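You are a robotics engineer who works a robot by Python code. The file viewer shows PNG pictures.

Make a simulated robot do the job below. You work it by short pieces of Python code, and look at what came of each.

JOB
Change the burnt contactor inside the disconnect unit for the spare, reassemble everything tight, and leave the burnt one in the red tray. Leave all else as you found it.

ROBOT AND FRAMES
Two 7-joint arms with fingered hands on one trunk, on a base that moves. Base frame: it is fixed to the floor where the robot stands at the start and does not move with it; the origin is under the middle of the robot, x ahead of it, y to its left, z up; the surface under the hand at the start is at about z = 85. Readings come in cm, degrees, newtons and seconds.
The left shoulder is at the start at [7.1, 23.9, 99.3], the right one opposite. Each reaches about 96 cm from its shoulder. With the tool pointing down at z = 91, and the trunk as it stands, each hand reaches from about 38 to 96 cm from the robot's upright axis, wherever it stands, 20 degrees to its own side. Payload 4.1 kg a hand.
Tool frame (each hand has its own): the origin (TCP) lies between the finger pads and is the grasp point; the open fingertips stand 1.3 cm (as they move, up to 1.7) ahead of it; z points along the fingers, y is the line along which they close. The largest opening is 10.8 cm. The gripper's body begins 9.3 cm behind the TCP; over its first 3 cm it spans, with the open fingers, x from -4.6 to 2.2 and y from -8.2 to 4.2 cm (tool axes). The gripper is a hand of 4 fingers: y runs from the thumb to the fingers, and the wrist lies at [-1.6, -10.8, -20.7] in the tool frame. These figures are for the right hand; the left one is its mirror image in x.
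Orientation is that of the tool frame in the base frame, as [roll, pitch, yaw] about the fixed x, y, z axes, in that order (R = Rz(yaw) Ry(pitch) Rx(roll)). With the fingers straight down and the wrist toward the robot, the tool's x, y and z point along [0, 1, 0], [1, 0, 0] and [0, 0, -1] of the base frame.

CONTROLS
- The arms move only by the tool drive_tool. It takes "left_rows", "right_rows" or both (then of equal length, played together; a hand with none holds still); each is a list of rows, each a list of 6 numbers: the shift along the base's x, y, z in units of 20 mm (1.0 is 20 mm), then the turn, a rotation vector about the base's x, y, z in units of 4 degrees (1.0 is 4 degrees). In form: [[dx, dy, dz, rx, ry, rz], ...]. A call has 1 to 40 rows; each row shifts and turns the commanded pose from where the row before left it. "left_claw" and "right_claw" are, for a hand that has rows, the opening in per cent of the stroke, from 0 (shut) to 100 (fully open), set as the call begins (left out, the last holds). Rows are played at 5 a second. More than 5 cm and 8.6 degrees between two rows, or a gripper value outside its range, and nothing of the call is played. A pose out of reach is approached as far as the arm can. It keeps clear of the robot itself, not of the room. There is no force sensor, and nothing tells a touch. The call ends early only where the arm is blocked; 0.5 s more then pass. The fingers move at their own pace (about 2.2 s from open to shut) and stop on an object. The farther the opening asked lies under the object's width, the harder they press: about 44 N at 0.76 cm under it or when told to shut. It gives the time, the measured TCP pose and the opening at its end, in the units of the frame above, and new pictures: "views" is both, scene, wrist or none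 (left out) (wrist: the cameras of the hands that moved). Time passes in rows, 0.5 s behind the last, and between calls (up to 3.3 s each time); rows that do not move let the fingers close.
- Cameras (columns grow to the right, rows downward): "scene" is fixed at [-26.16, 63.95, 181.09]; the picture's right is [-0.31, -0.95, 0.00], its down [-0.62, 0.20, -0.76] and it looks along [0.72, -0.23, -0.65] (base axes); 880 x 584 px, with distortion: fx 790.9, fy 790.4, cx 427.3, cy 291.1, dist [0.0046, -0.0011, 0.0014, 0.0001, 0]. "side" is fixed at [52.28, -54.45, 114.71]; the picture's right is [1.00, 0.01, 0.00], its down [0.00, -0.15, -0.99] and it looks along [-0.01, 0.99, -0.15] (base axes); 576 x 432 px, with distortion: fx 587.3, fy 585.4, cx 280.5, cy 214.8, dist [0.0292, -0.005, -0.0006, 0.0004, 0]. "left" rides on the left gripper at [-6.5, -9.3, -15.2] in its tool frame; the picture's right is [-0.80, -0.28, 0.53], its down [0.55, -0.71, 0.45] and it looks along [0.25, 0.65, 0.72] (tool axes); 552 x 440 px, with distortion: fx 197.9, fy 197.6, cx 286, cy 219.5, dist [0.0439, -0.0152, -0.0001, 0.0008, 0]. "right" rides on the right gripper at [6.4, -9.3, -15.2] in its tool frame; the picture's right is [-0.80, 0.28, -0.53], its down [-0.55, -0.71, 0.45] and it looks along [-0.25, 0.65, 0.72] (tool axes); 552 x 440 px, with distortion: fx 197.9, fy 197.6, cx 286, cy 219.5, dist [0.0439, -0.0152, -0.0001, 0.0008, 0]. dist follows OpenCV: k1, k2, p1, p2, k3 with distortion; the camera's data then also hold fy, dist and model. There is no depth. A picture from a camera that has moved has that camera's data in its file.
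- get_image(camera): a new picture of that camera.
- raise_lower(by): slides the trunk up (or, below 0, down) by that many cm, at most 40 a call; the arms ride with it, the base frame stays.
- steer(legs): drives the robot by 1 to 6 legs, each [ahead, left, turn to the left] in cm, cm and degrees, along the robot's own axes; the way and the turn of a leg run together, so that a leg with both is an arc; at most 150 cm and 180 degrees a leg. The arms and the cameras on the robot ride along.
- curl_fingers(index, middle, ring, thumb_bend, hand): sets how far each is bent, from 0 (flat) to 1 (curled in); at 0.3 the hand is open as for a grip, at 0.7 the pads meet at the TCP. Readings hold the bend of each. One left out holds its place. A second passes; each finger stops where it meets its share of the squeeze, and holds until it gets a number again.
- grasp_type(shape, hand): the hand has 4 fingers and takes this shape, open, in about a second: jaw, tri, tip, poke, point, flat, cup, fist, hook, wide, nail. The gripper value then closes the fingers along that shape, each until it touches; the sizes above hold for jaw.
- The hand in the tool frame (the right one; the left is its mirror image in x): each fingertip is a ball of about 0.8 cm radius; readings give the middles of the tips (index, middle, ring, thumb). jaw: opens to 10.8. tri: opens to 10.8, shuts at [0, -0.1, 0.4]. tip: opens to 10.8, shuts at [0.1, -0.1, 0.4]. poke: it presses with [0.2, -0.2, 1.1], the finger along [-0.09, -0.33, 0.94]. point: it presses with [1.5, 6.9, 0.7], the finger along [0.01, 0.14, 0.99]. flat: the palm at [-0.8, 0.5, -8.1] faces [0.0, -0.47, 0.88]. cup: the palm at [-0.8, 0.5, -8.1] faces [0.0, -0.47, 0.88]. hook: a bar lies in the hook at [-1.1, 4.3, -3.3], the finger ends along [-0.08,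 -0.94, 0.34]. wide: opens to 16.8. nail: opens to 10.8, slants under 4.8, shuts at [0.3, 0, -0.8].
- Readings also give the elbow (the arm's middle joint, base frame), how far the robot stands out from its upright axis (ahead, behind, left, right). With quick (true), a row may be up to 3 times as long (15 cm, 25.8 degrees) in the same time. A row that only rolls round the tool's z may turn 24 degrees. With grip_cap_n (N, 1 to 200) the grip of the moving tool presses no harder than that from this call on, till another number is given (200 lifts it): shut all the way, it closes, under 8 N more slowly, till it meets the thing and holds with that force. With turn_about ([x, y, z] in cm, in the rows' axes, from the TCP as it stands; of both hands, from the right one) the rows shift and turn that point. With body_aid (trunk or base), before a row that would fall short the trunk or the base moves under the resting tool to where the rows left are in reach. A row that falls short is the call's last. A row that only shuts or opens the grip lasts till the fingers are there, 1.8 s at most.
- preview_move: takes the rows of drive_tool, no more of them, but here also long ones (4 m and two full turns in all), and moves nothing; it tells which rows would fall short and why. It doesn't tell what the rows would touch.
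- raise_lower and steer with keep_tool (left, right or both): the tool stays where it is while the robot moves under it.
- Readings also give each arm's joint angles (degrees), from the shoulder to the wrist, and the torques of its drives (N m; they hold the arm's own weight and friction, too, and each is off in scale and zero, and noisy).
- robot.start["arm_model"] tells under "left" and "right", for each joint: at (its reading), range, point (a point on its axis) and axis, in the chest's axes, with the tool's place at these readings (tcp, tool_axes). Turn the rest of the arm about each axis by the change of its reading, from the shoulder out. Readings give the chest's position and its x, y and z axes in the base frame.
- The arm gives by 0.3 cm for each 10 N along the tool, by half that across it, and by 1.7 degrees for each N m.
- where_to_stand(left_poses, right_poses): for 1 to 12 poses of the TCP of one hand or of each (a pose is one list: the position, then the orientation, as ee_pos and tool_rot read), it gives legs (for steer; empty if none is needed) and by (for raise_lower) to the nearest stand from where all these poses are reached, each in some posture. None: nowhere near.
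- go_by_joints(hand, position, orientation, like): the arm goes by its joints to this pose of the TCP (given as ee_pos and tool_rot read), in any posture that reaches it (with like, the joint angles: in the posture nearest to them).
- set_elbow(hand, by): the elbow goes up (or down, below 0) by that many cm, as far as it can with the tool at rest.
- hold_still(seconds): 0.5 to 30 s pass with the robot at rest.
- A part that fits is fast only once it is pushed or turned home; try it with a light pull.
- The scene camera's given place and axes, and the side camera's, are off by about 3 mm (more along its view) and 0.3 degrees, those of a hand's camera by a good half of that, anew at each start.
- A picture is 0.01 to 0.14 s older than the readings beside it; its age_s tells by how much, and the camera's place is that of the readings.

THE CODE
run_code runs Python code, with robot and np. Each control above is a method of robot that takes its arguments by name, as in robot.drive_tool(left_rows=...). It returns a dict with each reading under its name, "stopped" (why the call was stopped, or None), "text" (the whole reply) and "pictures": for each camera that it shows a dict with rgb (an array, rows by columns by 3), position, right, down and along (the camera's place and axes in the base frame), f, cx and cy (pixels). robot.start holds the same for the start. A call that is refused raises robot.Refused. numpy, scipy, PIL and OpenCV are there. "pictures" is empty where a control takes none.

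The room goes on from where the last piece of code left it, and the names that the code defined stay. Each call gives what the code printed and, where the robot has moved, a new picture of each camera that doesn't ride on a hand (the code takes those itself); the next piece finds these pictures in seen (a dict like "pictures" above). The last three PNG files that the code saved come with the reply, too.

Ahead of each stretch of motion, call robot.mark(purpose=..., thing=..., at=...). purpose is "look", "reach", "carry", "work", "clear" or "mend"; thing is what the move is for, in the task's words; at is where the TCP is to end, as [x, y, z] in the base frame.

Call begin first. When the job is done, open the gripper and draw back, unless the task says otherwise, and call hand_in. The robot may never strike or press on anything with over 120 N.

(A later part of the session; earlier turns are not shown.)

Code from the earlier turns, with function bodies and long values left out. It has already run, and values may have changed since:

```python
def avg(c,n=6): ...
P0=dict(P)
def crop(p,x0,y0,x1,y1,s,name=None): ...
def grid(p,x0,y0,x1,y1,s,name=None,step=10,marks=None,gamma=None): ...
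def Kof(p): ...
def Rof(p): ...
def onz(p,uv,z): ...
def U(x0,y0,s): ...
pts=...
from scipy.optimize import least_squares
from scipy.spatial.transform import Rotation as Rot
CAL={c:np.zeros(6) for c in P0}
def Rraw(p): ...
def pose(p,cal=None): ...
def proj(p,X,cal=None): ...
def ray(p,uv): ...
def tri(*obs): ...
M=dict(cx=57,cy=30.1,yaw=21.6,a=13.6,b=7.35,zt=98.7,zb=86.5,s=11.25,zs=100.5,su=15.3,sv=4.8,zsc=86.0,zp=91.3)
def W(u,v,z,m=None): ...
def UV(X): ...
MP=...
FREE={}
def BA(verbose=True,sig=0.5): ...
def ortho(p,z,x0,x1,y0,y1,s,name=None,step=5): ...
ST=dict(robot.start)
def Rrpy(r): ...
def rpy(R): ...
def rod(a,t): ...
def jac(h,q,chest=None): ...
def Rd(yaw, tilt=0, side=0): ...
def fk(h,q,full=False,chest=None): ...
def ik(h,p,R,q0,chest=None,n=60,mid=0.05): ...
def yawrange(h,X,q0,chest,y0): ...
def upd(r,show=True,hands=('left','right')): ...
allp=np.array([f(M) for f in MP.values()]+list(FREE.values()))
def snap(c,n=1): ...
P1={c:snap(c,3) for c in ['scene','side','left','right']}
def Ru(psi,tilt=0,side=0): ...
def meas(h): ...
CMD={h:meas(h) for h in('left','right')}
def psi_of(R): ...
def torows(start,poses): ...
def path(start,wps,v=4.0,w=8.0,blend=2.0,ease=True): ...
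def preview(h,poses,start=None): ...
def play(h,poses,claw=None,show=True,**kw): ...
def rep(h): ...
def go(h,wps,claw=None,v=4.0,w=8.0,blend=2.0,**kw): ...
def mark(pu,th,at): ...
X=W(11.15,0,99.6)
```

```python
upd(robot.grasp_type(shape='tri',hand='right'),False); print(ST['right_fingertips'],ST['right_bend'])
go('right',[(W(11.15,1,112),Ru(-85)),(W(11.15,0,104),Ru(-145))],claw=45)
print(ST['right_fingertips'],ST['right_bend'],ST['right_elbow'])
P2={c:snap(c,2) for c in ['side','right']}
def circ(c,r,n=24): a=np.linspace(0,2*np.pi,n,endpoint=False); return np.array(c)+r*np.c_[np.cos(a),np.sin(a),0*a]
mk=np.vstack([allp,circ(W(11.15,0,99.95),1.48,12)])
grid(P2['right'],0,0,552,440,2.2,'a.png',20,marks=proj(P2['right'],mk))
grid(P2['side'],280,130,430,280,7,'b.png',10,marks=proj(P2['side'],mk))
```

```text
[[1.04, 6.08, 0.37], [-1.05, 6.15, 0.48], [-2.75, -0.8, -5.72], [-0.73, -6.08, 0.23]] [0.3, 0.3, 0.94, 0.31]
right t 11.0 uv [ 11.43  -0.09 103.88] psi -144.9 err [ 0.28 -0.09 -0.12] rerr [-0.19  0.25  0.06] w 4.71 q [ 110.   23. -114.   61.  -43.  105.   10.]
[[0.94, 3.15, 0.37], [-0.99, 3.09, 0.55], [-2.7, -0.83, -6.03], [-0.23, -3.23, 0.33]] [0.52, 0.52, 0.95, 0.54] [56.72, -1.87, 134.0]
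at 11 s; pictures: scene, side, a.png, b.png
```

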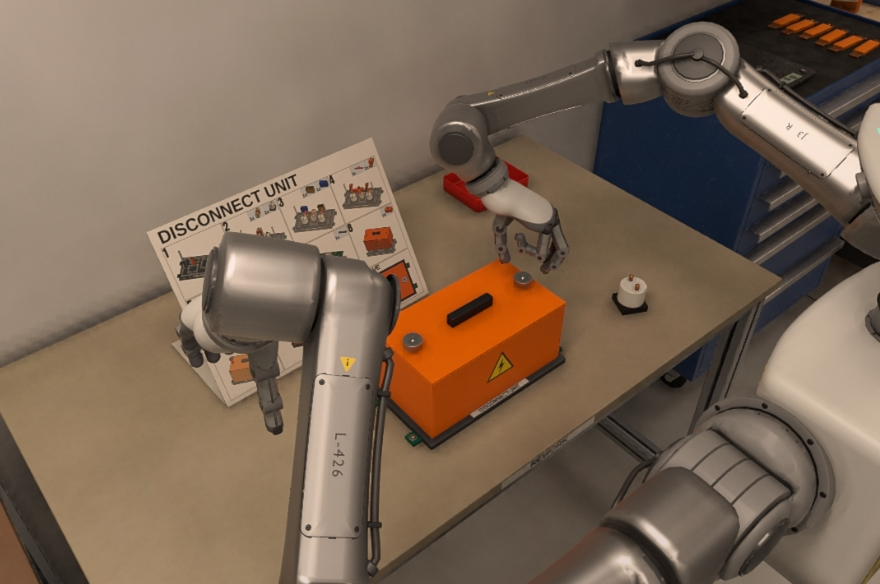

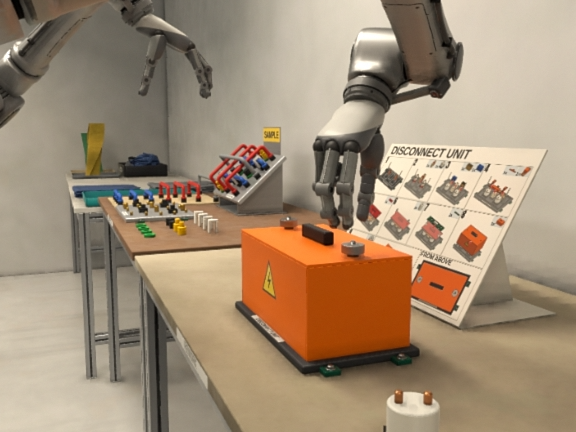

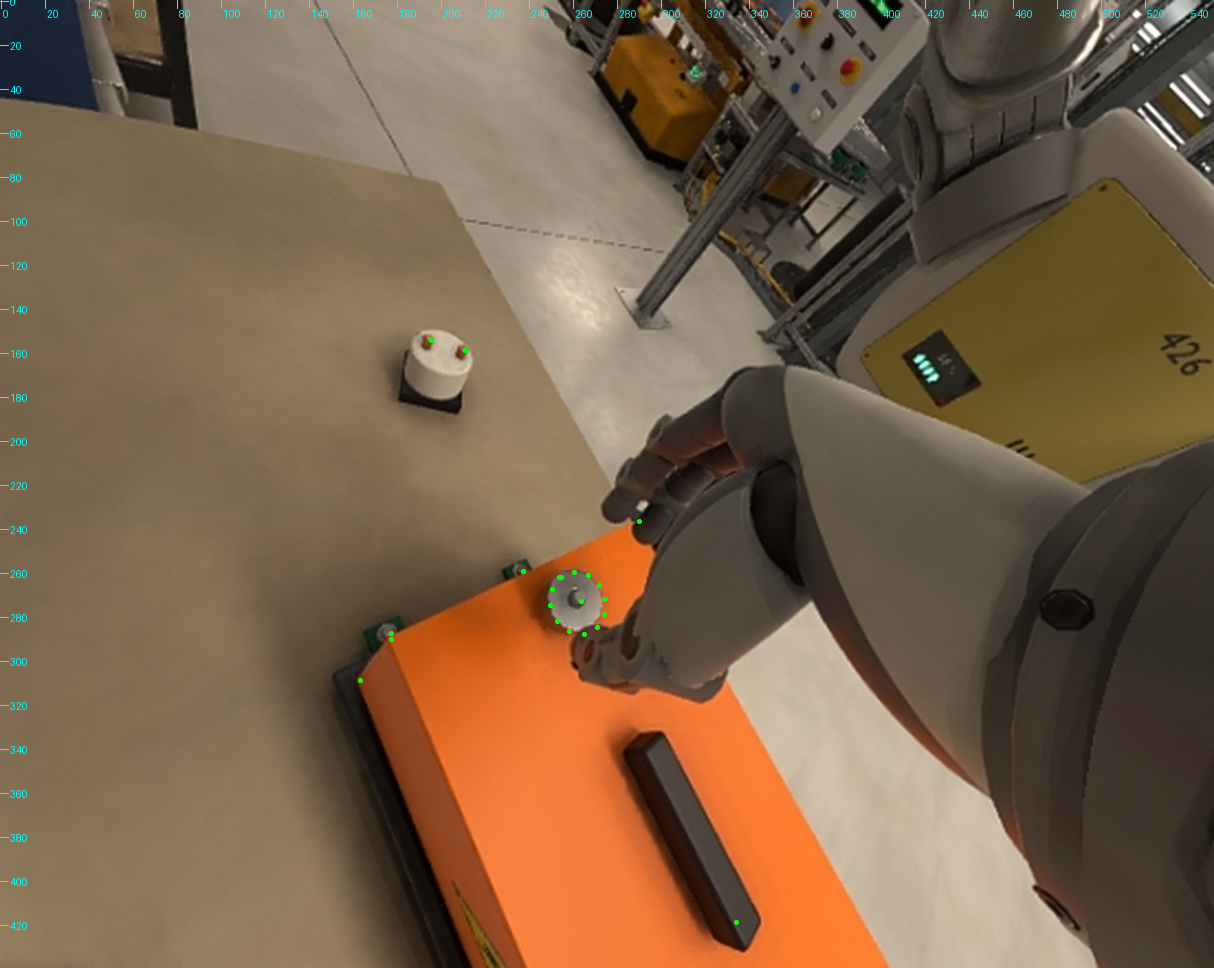

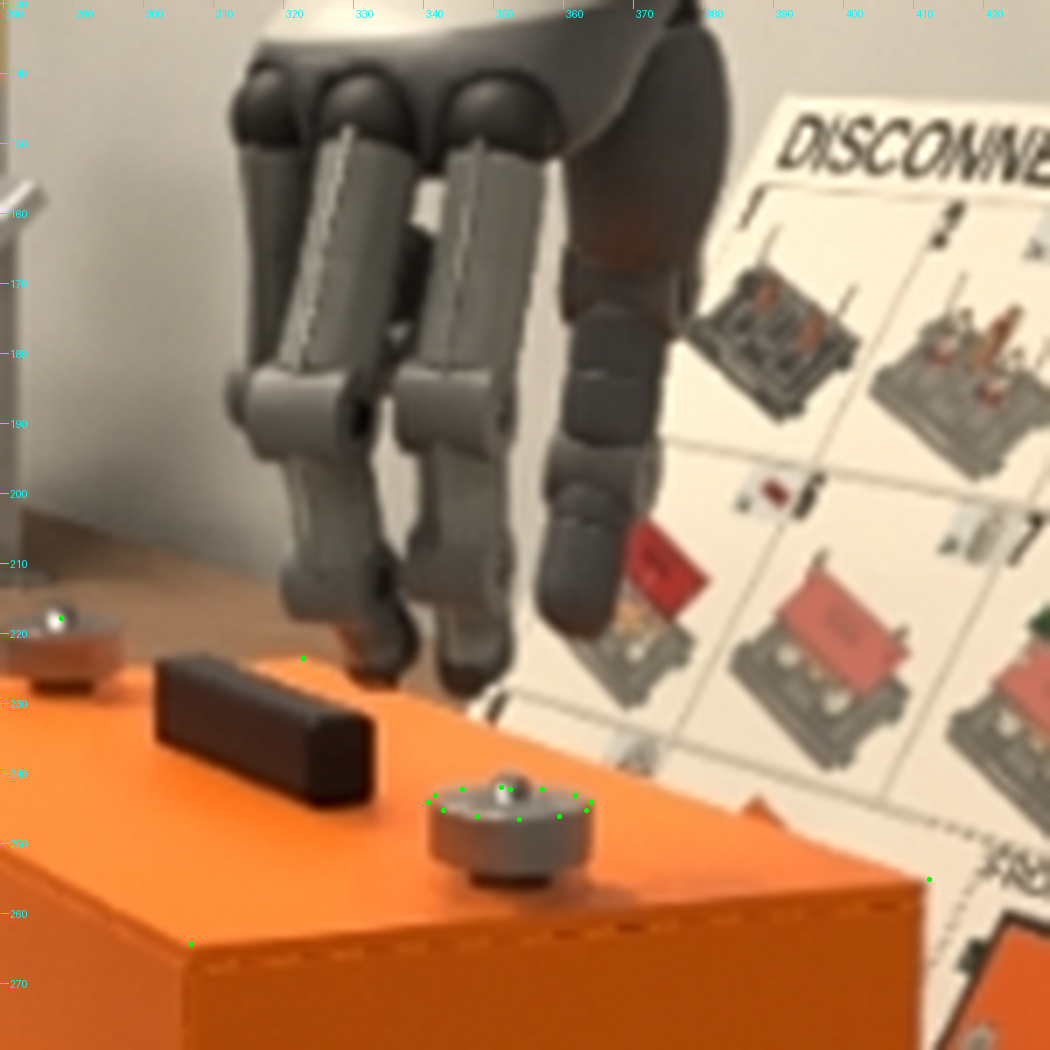

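```python
from scipy.ndimage import map_coordinates, gaussian_filter
def edgepts(p,X,T,rng=3.0,thr=8,feat=None):
    """X 3D samples, T 3D tangents -> idx, measured uv, normal"""
    uv=proj(p,X); t=proj(p,X+0.05*T)-uv; t/=np.linalg.norm(t,axis=1)[:,None]+1e-9; n=np.c_[-t[:,1],t[:,0]]
    s=np.arange(-rng-1.5,rng+1.51,0.25); img=p['rgb'].astype(float); H,Wd=img.shape[:2]; out=[]
    for i in range(len(X)):
        if not(5<uv[i,0]<Wd-6 and 5<uv[i,1]<H-6): continue
        pr=0
        for o in(-1,0,1):
            q=uv[i]+o*t[i]+s[:,None]*n[i]
            pr=pr+np.array([map_coordinates(img[:,:,c],[q[:,1],q[:,0]],order=1) for c in range(3)]).T/3
        g=np.linalg.norm(pr[4:]-pr[:-4],axis=1); ss=s[2:-2]; ok=np.abs(ss)<=rng
        k=np.argmax(g*ok)
        if g[k]<thr or abs(ss[k])>rng-.3: continue
        w=np.clip(g-0.5*g[k],0,None)*(np.abs(ss-ss[k])<1.3); d=(w*ss).sum()/w.sum()
        out.append((i,uv[i]+d*n[i],n[i]))
    return out
def inhand(p,uv):
    # rough mask of own hand in a hand camera
    if p['cam'] not in('left','right'): return False
    x=uv[0] if p['cam']=='right' else 572-uv[0]
    return x>248 and 160<uv[1]<355 or x>440 and uv[1]>160
def cover_samples(m):
    a,b,zt,zb=m['a'],m['b'],m['zt'],m['zb']; C=[(-a,-b),(a,-b),(a,b),(-a,b)]; E={}
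    t=np.linspace(.06,.94,12)[:,None]
    for i in range(4):
        j=(i+1)%4
        for nm,A,B in[('t%d'%i,W(*C[i],zt,m),W(*C[j],zt,m)),('v%d'%i,W(*C[i],zt,m),W(*C[i],zb,m))]:
            E[nm]=(A+t*(B-A),np.tile((B-A)/np.linalg.norm(B-A),(12,1)))
    an=np.linspace(0,2*np.pi,16,endpoint=False)
    for nm,sg in(('nR',1),('nL',-1)):
        E[nm]=(W(sg*m['s'],0,m['zn'],m)+m['rn']*np.c_[np.cos(an),np.sin(an),0*an],np.c_[-np.sin(an),np.cos(an),0*an])
    return E
M.update(zn=99.95,rn=1.48)
def visible(p):
    c=UV(pose(p)[0]); f=[c[1]<-M['b'],c[0]>M['a'],c[1]>M['b'],c[0]<-M['a']]
    return ['t0','t1','t2','t3']+['v%d'%i for i in range(4) if f[i] != f[i-1]]+(['nR','nL'] if p['cam']!='side' else [])
PICS=[P1['scene'],P1['side'],P0['left'],P0['right'],P1['left'],P1['right'],P2['right']]
def BA2():
    E=cover_samples(M); obs=[]
    for p in PICS:
        for nm in visible(p):
            for i,uv,n in edgepts(p,*E[nm]):
                if not inhand(p,uv): obs.append((p,nm,i,uv,n))
    cams=list(CAL); mk=list(M); fk_=list(FREE); hp=[p for p in PICS if p['cam'] in('left','right')]
    x0=np.concatenate([CAL[c] for c in cams]+[[M[k] for k in mk]]+[FREE[k] for k in fk_]+[p.get('adj',np.zeros(6)) for p in hp])
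    def un(x):
        cal={c:x[6*i:6*i+6] for i,c in enumerate(cams)}; n=6*len(cams)
        m=dict(zip(mk,x[n:n+len(mk)])); n+=len(mk); fr={k:x[n+3*i:n+3*i+3] for i,k in enumerate(fk_)}; n+=3*len(fk_)
        for i,p in enumerate(hp): p['adj']=x[n+6*i:n+6*i+6].copy()
        return cal,m,fr
    grp=[(p,[o for o in obs if o[0] is p]) for p in PICS]
    def res(x):
        cal,m,fr=un(x); E=cover_samples(m); r=[]
        for p,oo in grp:
            X=np.array([E[o[1]][0][o[2]] for o in oo]); r+=list(((proj(p,X,cal)-np.array([o[3] for o in oo]))*np.array([o[4] for o in oo])).sum(1)/0.4)
        for k,v in pts.items():
            if k.startswith('stud'): continue
            X=MP[k](m) if k in MP else fr[k]
            for p,uv in v: r+=list((proj(p,X,cal)[0]-uv)/0.7)
        for c in cams: r+=list(cal[c]/((1 if c in('scene','side') else .55)*np.array([.3,.3,.5,.3,.3,.3])))
        for p in hp: r+=list(p['adj']/np.array([.03,.03,.03,.06,.06,.06]))
        r+=[(m[k]-M[k])/20 for k in mk]
        return np.array(r)
    o=least_squares(res,x0,loss='cauchy',f_scale=2.5)
    cal,m,fr=un(o.x); CAL.update(cal); M.update(m); FREE.update(fr)
    i=0
    for p,oo in grp:
        r=o.fun[i:i+len(oo)]*.4; i+=len(oo); print(p['cam'],len(oo),'med %.2f'%np.median(np.abs(r)),p.get('adj'))
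    print(CAL); print({k:round(float(v),2) for k,v in M.items()})
BA2();BA2()
rep('right')
def tips(h,p=None):
    T=meas(h) if p is None else p['T'+h]; F=np.array(ST[h+'_fingertips']) if p is None else p['F'+h]
    return T[0]+F@T[1].T
mk=np.vstack([circ(W(M['s'],0,M['zn']),M['rn'],12),tips('right'),W(M['s'],0,100.3)])
grid(P2['right'],220,210,320,330,9,'a.png',10,marks=proj(P2['right'],mk))
grid(P2['side'],310,190,390,270,12,'b.png',10,marks=proj(P2['side'],mk))
```

```text
scene 87 med 0.13 None
side 67 med 0.13 None
left 70 med 0.14 [ 0.01 -0.01  0.   -0.04 -0.02  0.  ]
right 50 med 0.09 [ 0.   -0.    0.01  0.02  0.   -0.  ]
left 53 med 0.11 [-0.02  0.   -0.01  0.05  0.02 -0.01]
right 74 med 0.12 [ 0.   -0.   -0.02  0.    0.   -0.01]
right 28 med 0.08 [ 0.    0.    0.01  0.   -0.01  0.03]
{'scene': array([-0.08,  0.11, -0.41,  0.36, -0.09, -0.24]), 'side': array([-0.09, -0.14,  0.07,  0.21, -0.14, -0.19]), 'left': array([ 0.04,  0.16,  0.1 ,  0.07,  0.02, -0.07]), 'right': array([ 0.19,  0.02,  0.01,  0.18, -0.05,  0.13])}
{'cx': 56.98, 'cy': 30.2, 'yaw': 21.02, 'a': 13.62, 'b': 7.4, 'zt': 98.29, 'zb': 86.14, 's': 11.22, 'zs': 100.2, 'su': 15.43, 'sv': 4.99, 'zsc': 85.9, 'zp': 91.3, 'zn': 99.89, 'rn': 1.45}
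scene 88 med 0.14 None
side 68 med 0.13 None
left 69 med 0.13 [ 0.01 -0.01  0.   -0.04 -0.02  0.  ]
right 52 med 0.08 [ 0.   -0.    0.01  0.01  0.   -0.  ]
left 53 med 0.11 [-0.02  0.01 -0.01  0.06  0.02 -0.01]
right 72 med 0.12 [ 0.   -0.   -0.02  0.    0.   -0.01]
right 28 med 0.07 [ 0.    0.    0.01  0.   -0.01  0.02]
{'scene': array([-0.12,  0.15, -0.38,  0.35, -0.11, -0.24]), 'side': array([-0.08, -0.14,  0.04,  0.21, -0.13, -0.18]), 'left': array([ 0.04,  0.17,  0.09,  0.08,  0.03, -0.06]), 'right': array([ 0.21,  0.03, -0.01,  0.16, -0.04,  0.12])}
{'cx': 56.97, 'cy': 30.2, 'yaw': 21.03, 'a': 13.62, 'b': 7.4, 'zt': 98.29, 'zb': 86.14, 's': 11.22, 'zs': 100.2, 'su': 15.43, 'sv': 5.0, 'zsc': 85.9, 'zp': 91.3, 'zn': 99.89, 'rn': 1.45}
right t 11.0 uv [ 11.41  -0.04 103.88] psi -144.8 err [ 0.28 -0.09 -0.12] rerr [-0.19  0.25  0.06] w 4.71 q [ 110.   23. -114.   61.  -43.  105.   10.]
at 11 s; pictures: a.png, b.png
```

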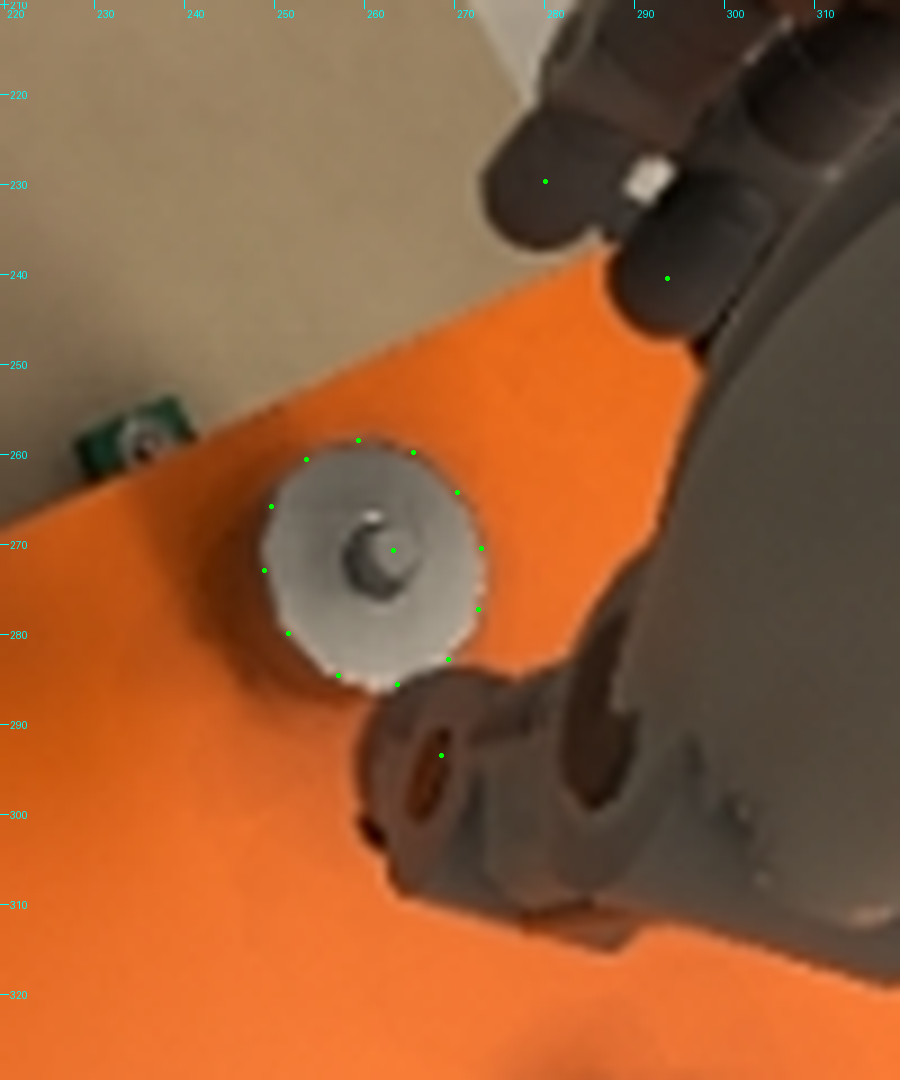

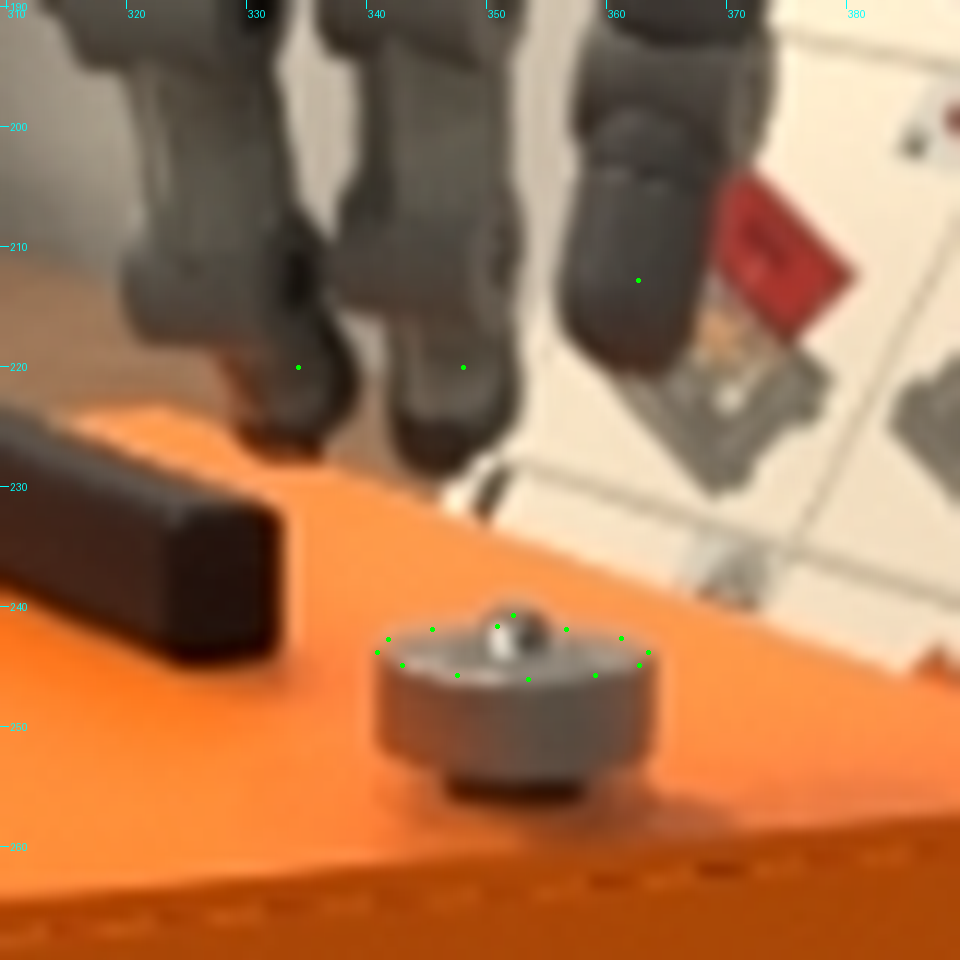

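```python
def sync(h): CMD[h]=meas(h)
def hold(h,claw,n=1,**kw): return play(h,[CMD[h]]*n,claw,**kw)
def fing(h): print(' tips',np.array(ST[h+'_fingertips']).round(2).tolist(),'bend',ST[h+'_bend'],'tq',ST[h+'_joint torques'])
sync('right')
NR=W(11.22,0,99.95)
go('right',[(NR,Ru(-145))],v=2)
fing('right')
hold('right',0); fing('right')
P3={c:snap(c,2) for c in ['side','right']}
grid(P3['right'],220,200,340,330,8,'a.png',10)
grid(P3['side'],310,190,390,270,12,'b.png',10)
```

```text
right t 12.2 uv [11.07  0.05 99.93] psi -144.9 err [-0.15  0.05 -0.02] rerr [ 0.14 -0.33  0.07] w 4.71 q [ 108.   21. -117.   61.  -43.  101.   10.]
 tips [[0.94, 3.15, 0.37], [-0.99, 3.09, 0.55], [-2.7, -0.83, -6.03], [-0.23, -3.23, 0.33]] bend [0.52, 0.52, 0.95, 0.54] tq [23.65, 8.58, 6.59, -4.65, 0.5, 1.08, -0.13]
right t 13.7 uv [11.04  0.07 99.94] psi -144.9 err [-0.18  0.07 -0.01] rerr [ 0.05 -0.28  0.07] w 2.13 q [ 108.   21. -117.   61.  -43.  102.   10.]
 tips [[0.91, 1.68, 0.43], [-0.83, 1.64, 0.41], [-2.69, -0.83, -6.22], [-0.07, -1.91, 0.22]] bend [0.63, 0.63, 0.97, 0.61] tq [24.48, 8.88, 6.77, -5.47, 0.57, 0.8, -0.19]
at 14 s; pictures: scene, side, a.png, b.png
```

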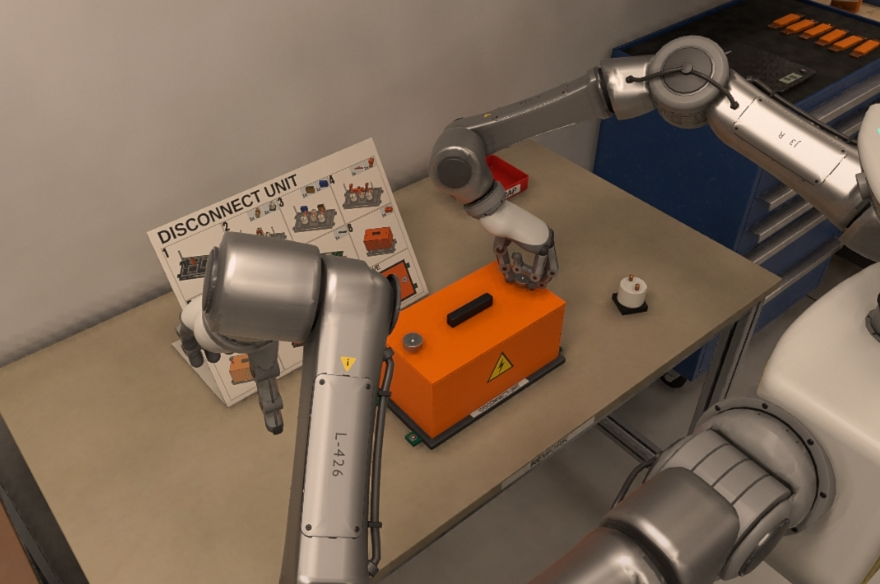

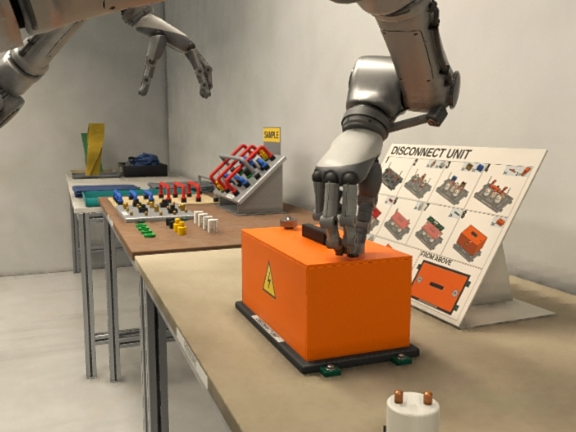

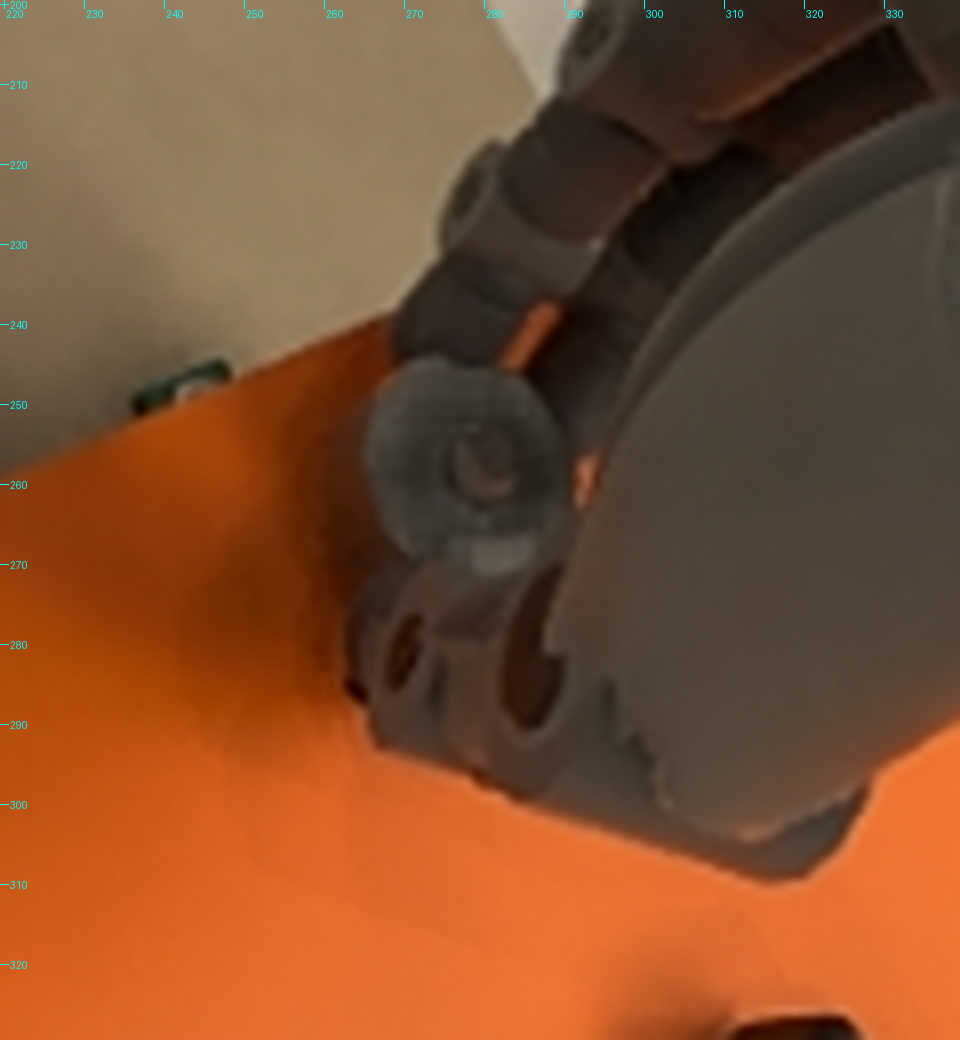

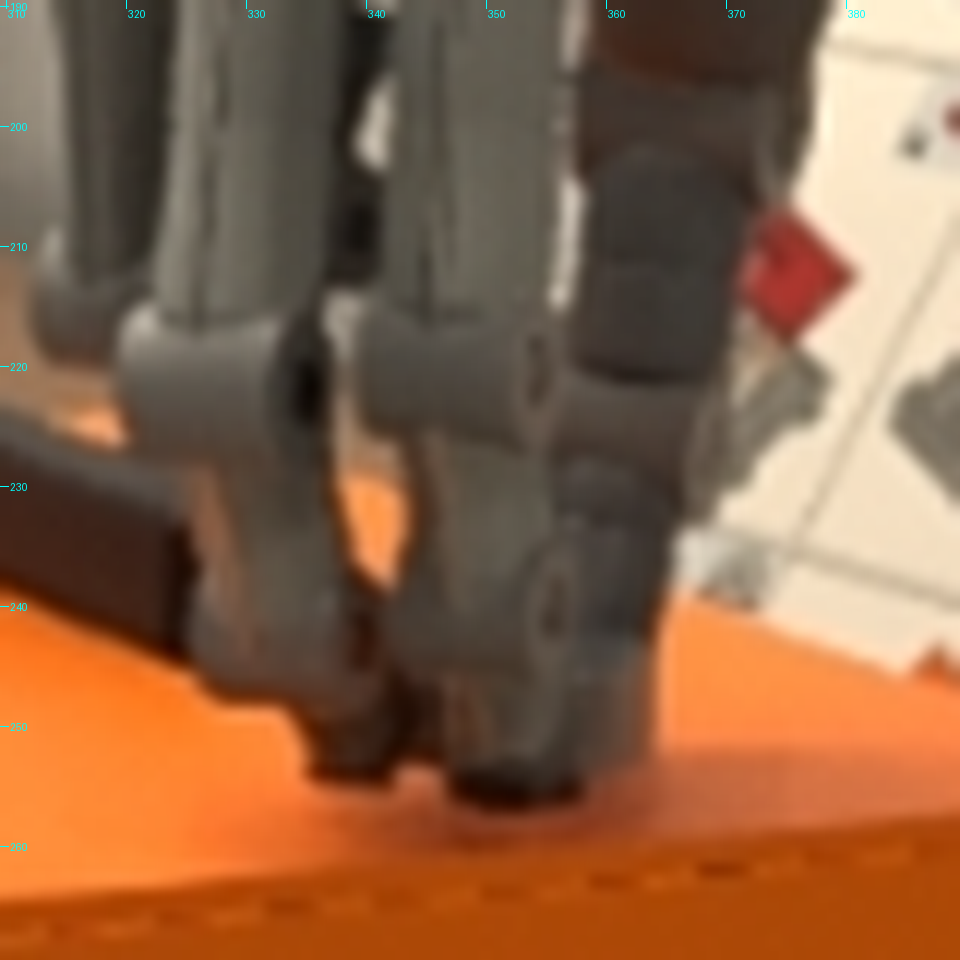

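```python
def turn(h,X,a0,a1,step=12,z0=None,z1=None,ramp=True):
    n=int(np.ceil(abs(a1-a0)/step))+(1 if ramp else 0); w=np.ones(n)
    if ramp and n>2: w[0]=w[-1]=.5
    t=np.cumsum(w)/w.sum(); z0=X[2] if z0 is None else z0; z1=z0 if z1 is None else z1
    return [(np.array([X[0],X[1],z0+(z1-z0)*s]),Ru(a0+(a1-a0)*s)) for s in t]
mark('work','right thumb nut',NR)
poses=turn('right',NR,-145,45,12)
try: play('right',poses)
except robot.Refused as e: print('refused',e)
fing('right')
P4={c:snap(c,2) for c in ['side','right']}
mk=np.vstack([circ(W(M['s'],0,M['zn']),M['rn'],12),W(M['s'],0,100.35)])
grid(P4['right'],220,200,340,330,8,'a.png',10,marks=proj(P4['right'],mk))
grid(P4['side'],310,190,390,270,12,'b.png',10,marks=proj(P4['side'],mk))
```

```text
right t 17.6 uv [ 11.4    0.19 100.03] psi 45.0 err [0.18 0.19 0.08] rerr [-0.52 -0.43 -0.03] w 1.59 q [ 113.   50. -114.  105.  -91.   26. -142.]
 tips [[1.05, 1.77, 0.41], [-0.99, 1.38, 0.23], [-2.64, -0.45, -7.11], [0.05, -1.79, 0.24]] bend [0.62, 0.66, 1.0, 0.6] tq [19.34, 2.19, 10.54, -1.97, 0.93, -1.57, 0.08]
at 18 s; pictures: scene, side, a.png, b.png
```

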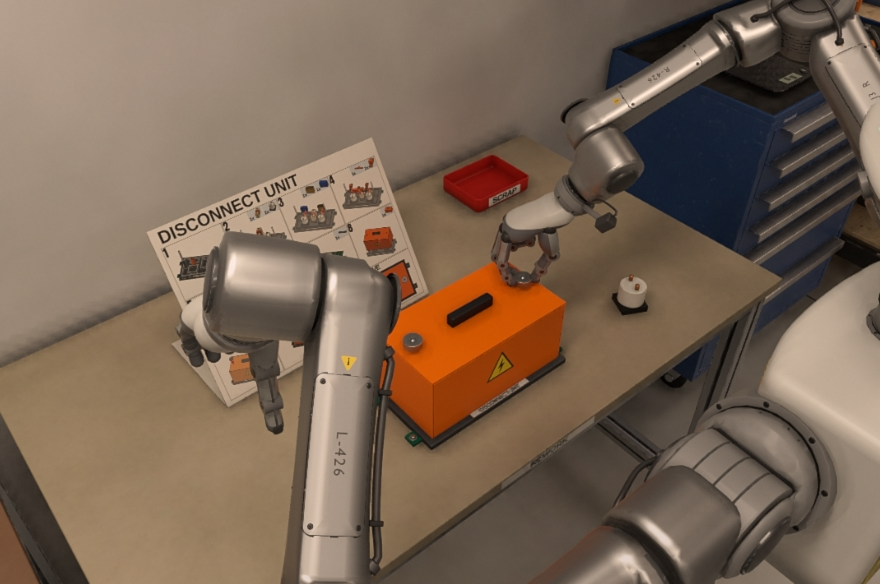

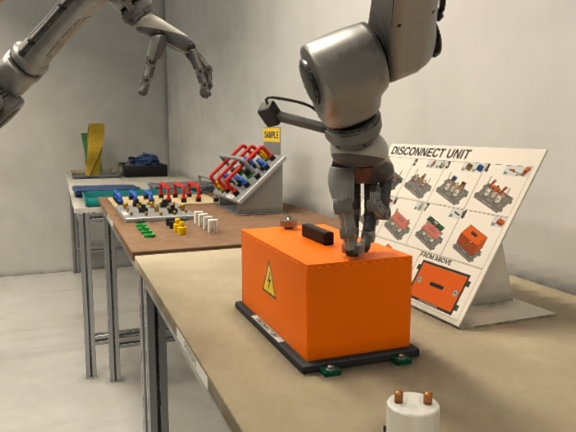

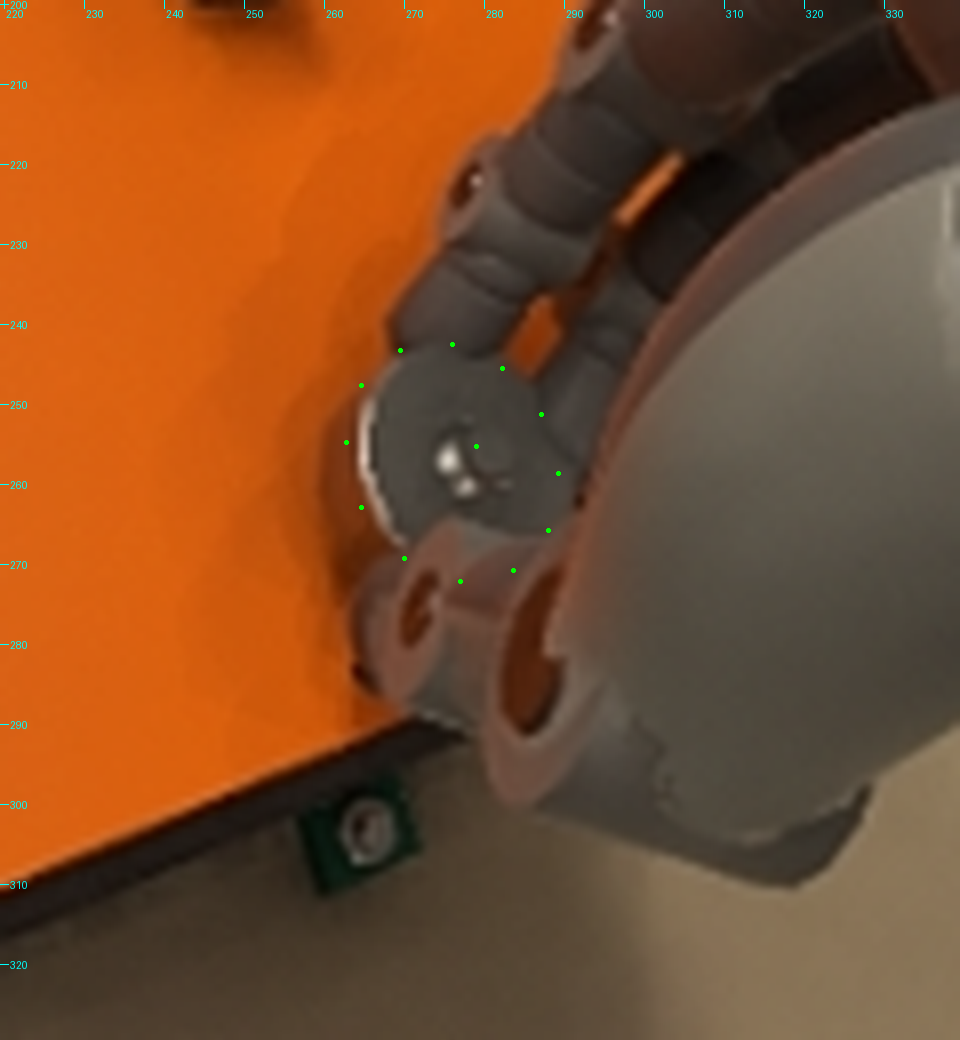

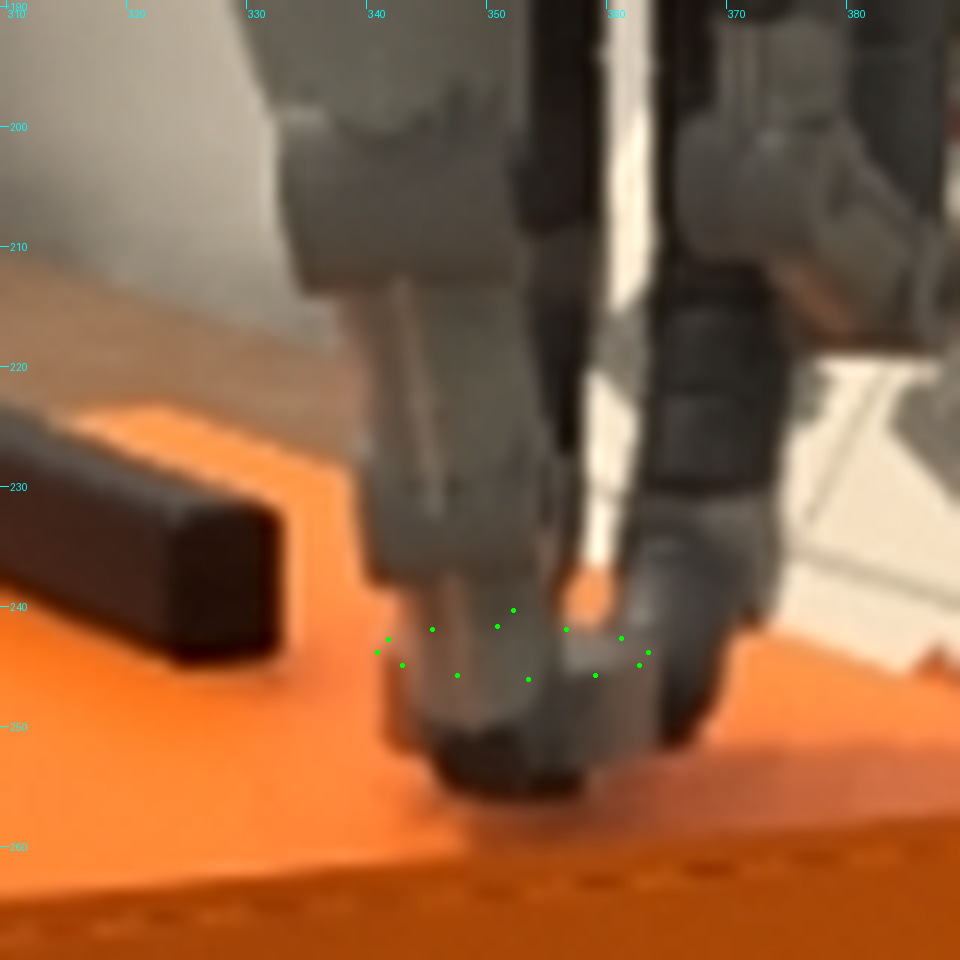

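```python
go('right',[(NR+[0,0,0.5],Ru(45))],v=0.5,blend=0); fing('right')
P5={c:snap(c,2) for c in ['side','right']}
grid(P5['right'],220,200,340,330,8,'a.png',10,marks=proj(P5['right'],mk))
grid(P5['side'],310,190,390,270,12,'b.png',10,marks=proj(P5['side'],mk))
```

```text
right t 18.3 uv [ 11.58   0.06 100.07] psi 45.4 err [ 0.36  0.06 -0.38] rerr [-0.53 -0.2   0.37] w 1.5 q [ 113.   50. -114.  105.  -90.   26. -144.]
 tips [[1.14, 1.82, 0.37], [-0.94, 1.52, 0.37], [-2.64, -0.45, -7.11], [0.01, -1.66, 0.13]] bend [0.62, 0.65, 1.0, 0.61] tq [24.4, 4.79, 12.79, -3.12, 1.15, -1.89, 0.09]
at 18 s; pictures: scene, side, a.png, b.png
```

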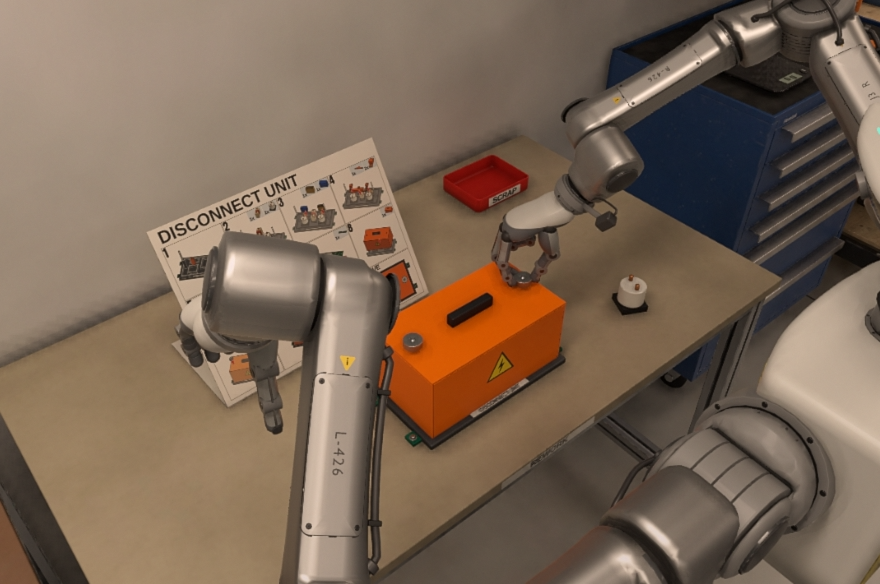

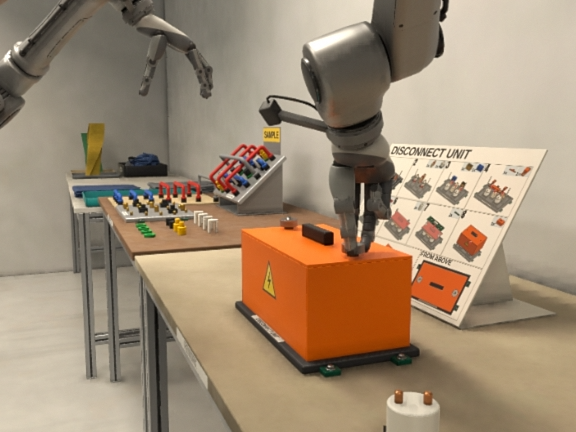

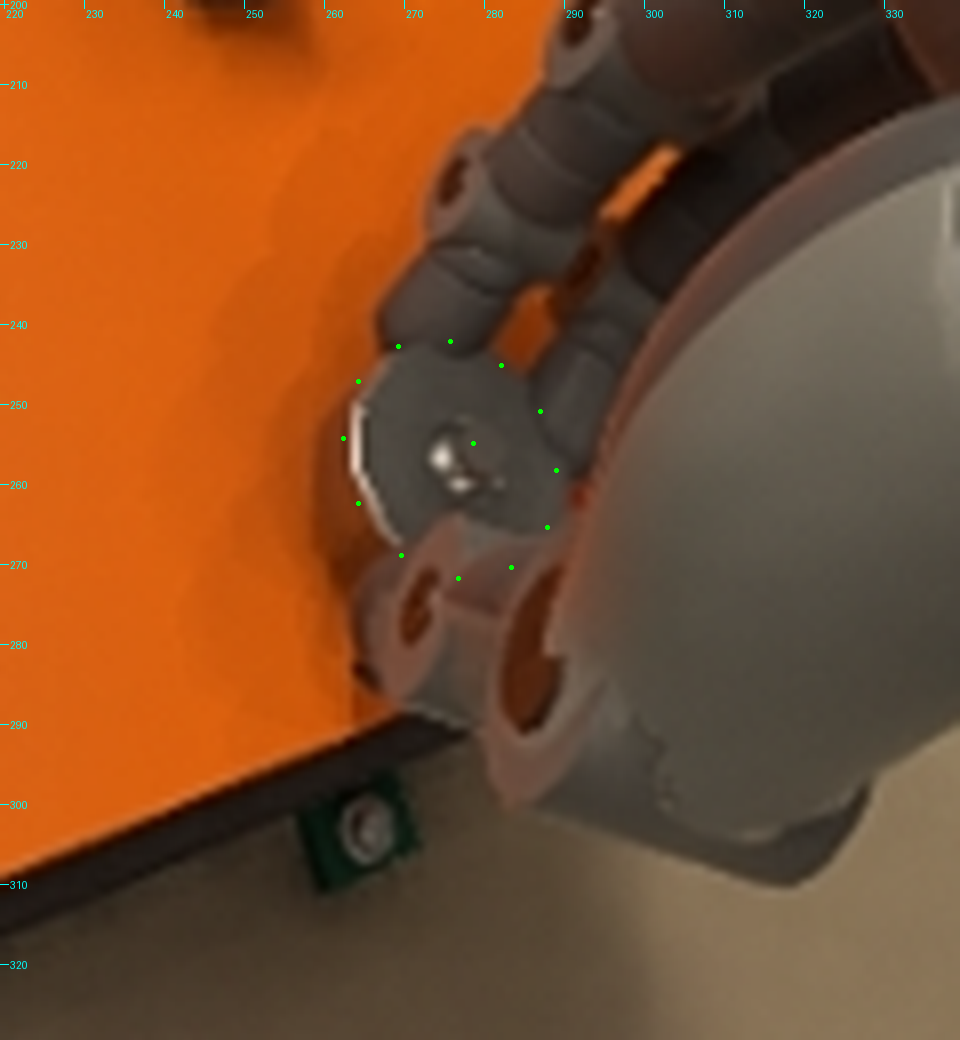

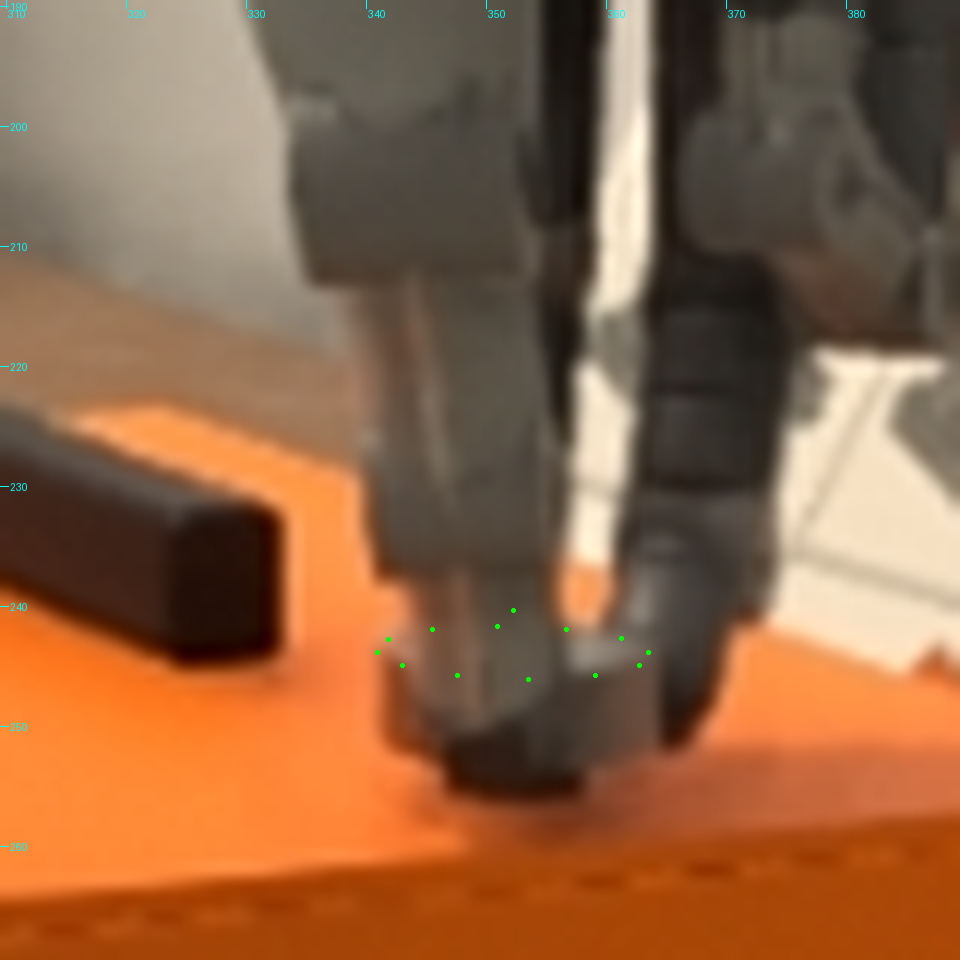

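```python
play('right',[(NR+[0,0,.05],Ru(45))]*2,claw=42,show=False); print(ST['right_grip_width'])
play('right',turn('right',NR+[0,0,.05],45,-145,20)); fing('right')
P6={c:snap(c,3) for c in ['side','right','scene']}
grid(P6['right'],220,200,340,330,8,'a.png',10,marks=proj(P6['right'],mk))
grid(P6['side'],310,190,390,270,12,'b.png',10,marks=proj(P6['side'],mk))
```

```text
4.66
right t 23.3 uv [ 11.34  -0.07 100.17] psi -144.9 err [ 0.12 -0.07  0.17] rerr [ 0.17 -0.11  0.07] w 4.44 q [ 109.   21. -118.   62.  -41.  101.    9.]
 tips [[1.0, 2.96, 0.37], [-0.89, 3.0, 0.5], [-2.73, -0.79, -6.01], [-0.3, -3.09, 0.32]] bend [0.53, 0.53, 0.95, 0.54] tq [23.57, 8.85, 6.34, -5.37, 0.62, 1.21, -0.22]
at 23 s; pictures: scene, side, a.png, b.png
```

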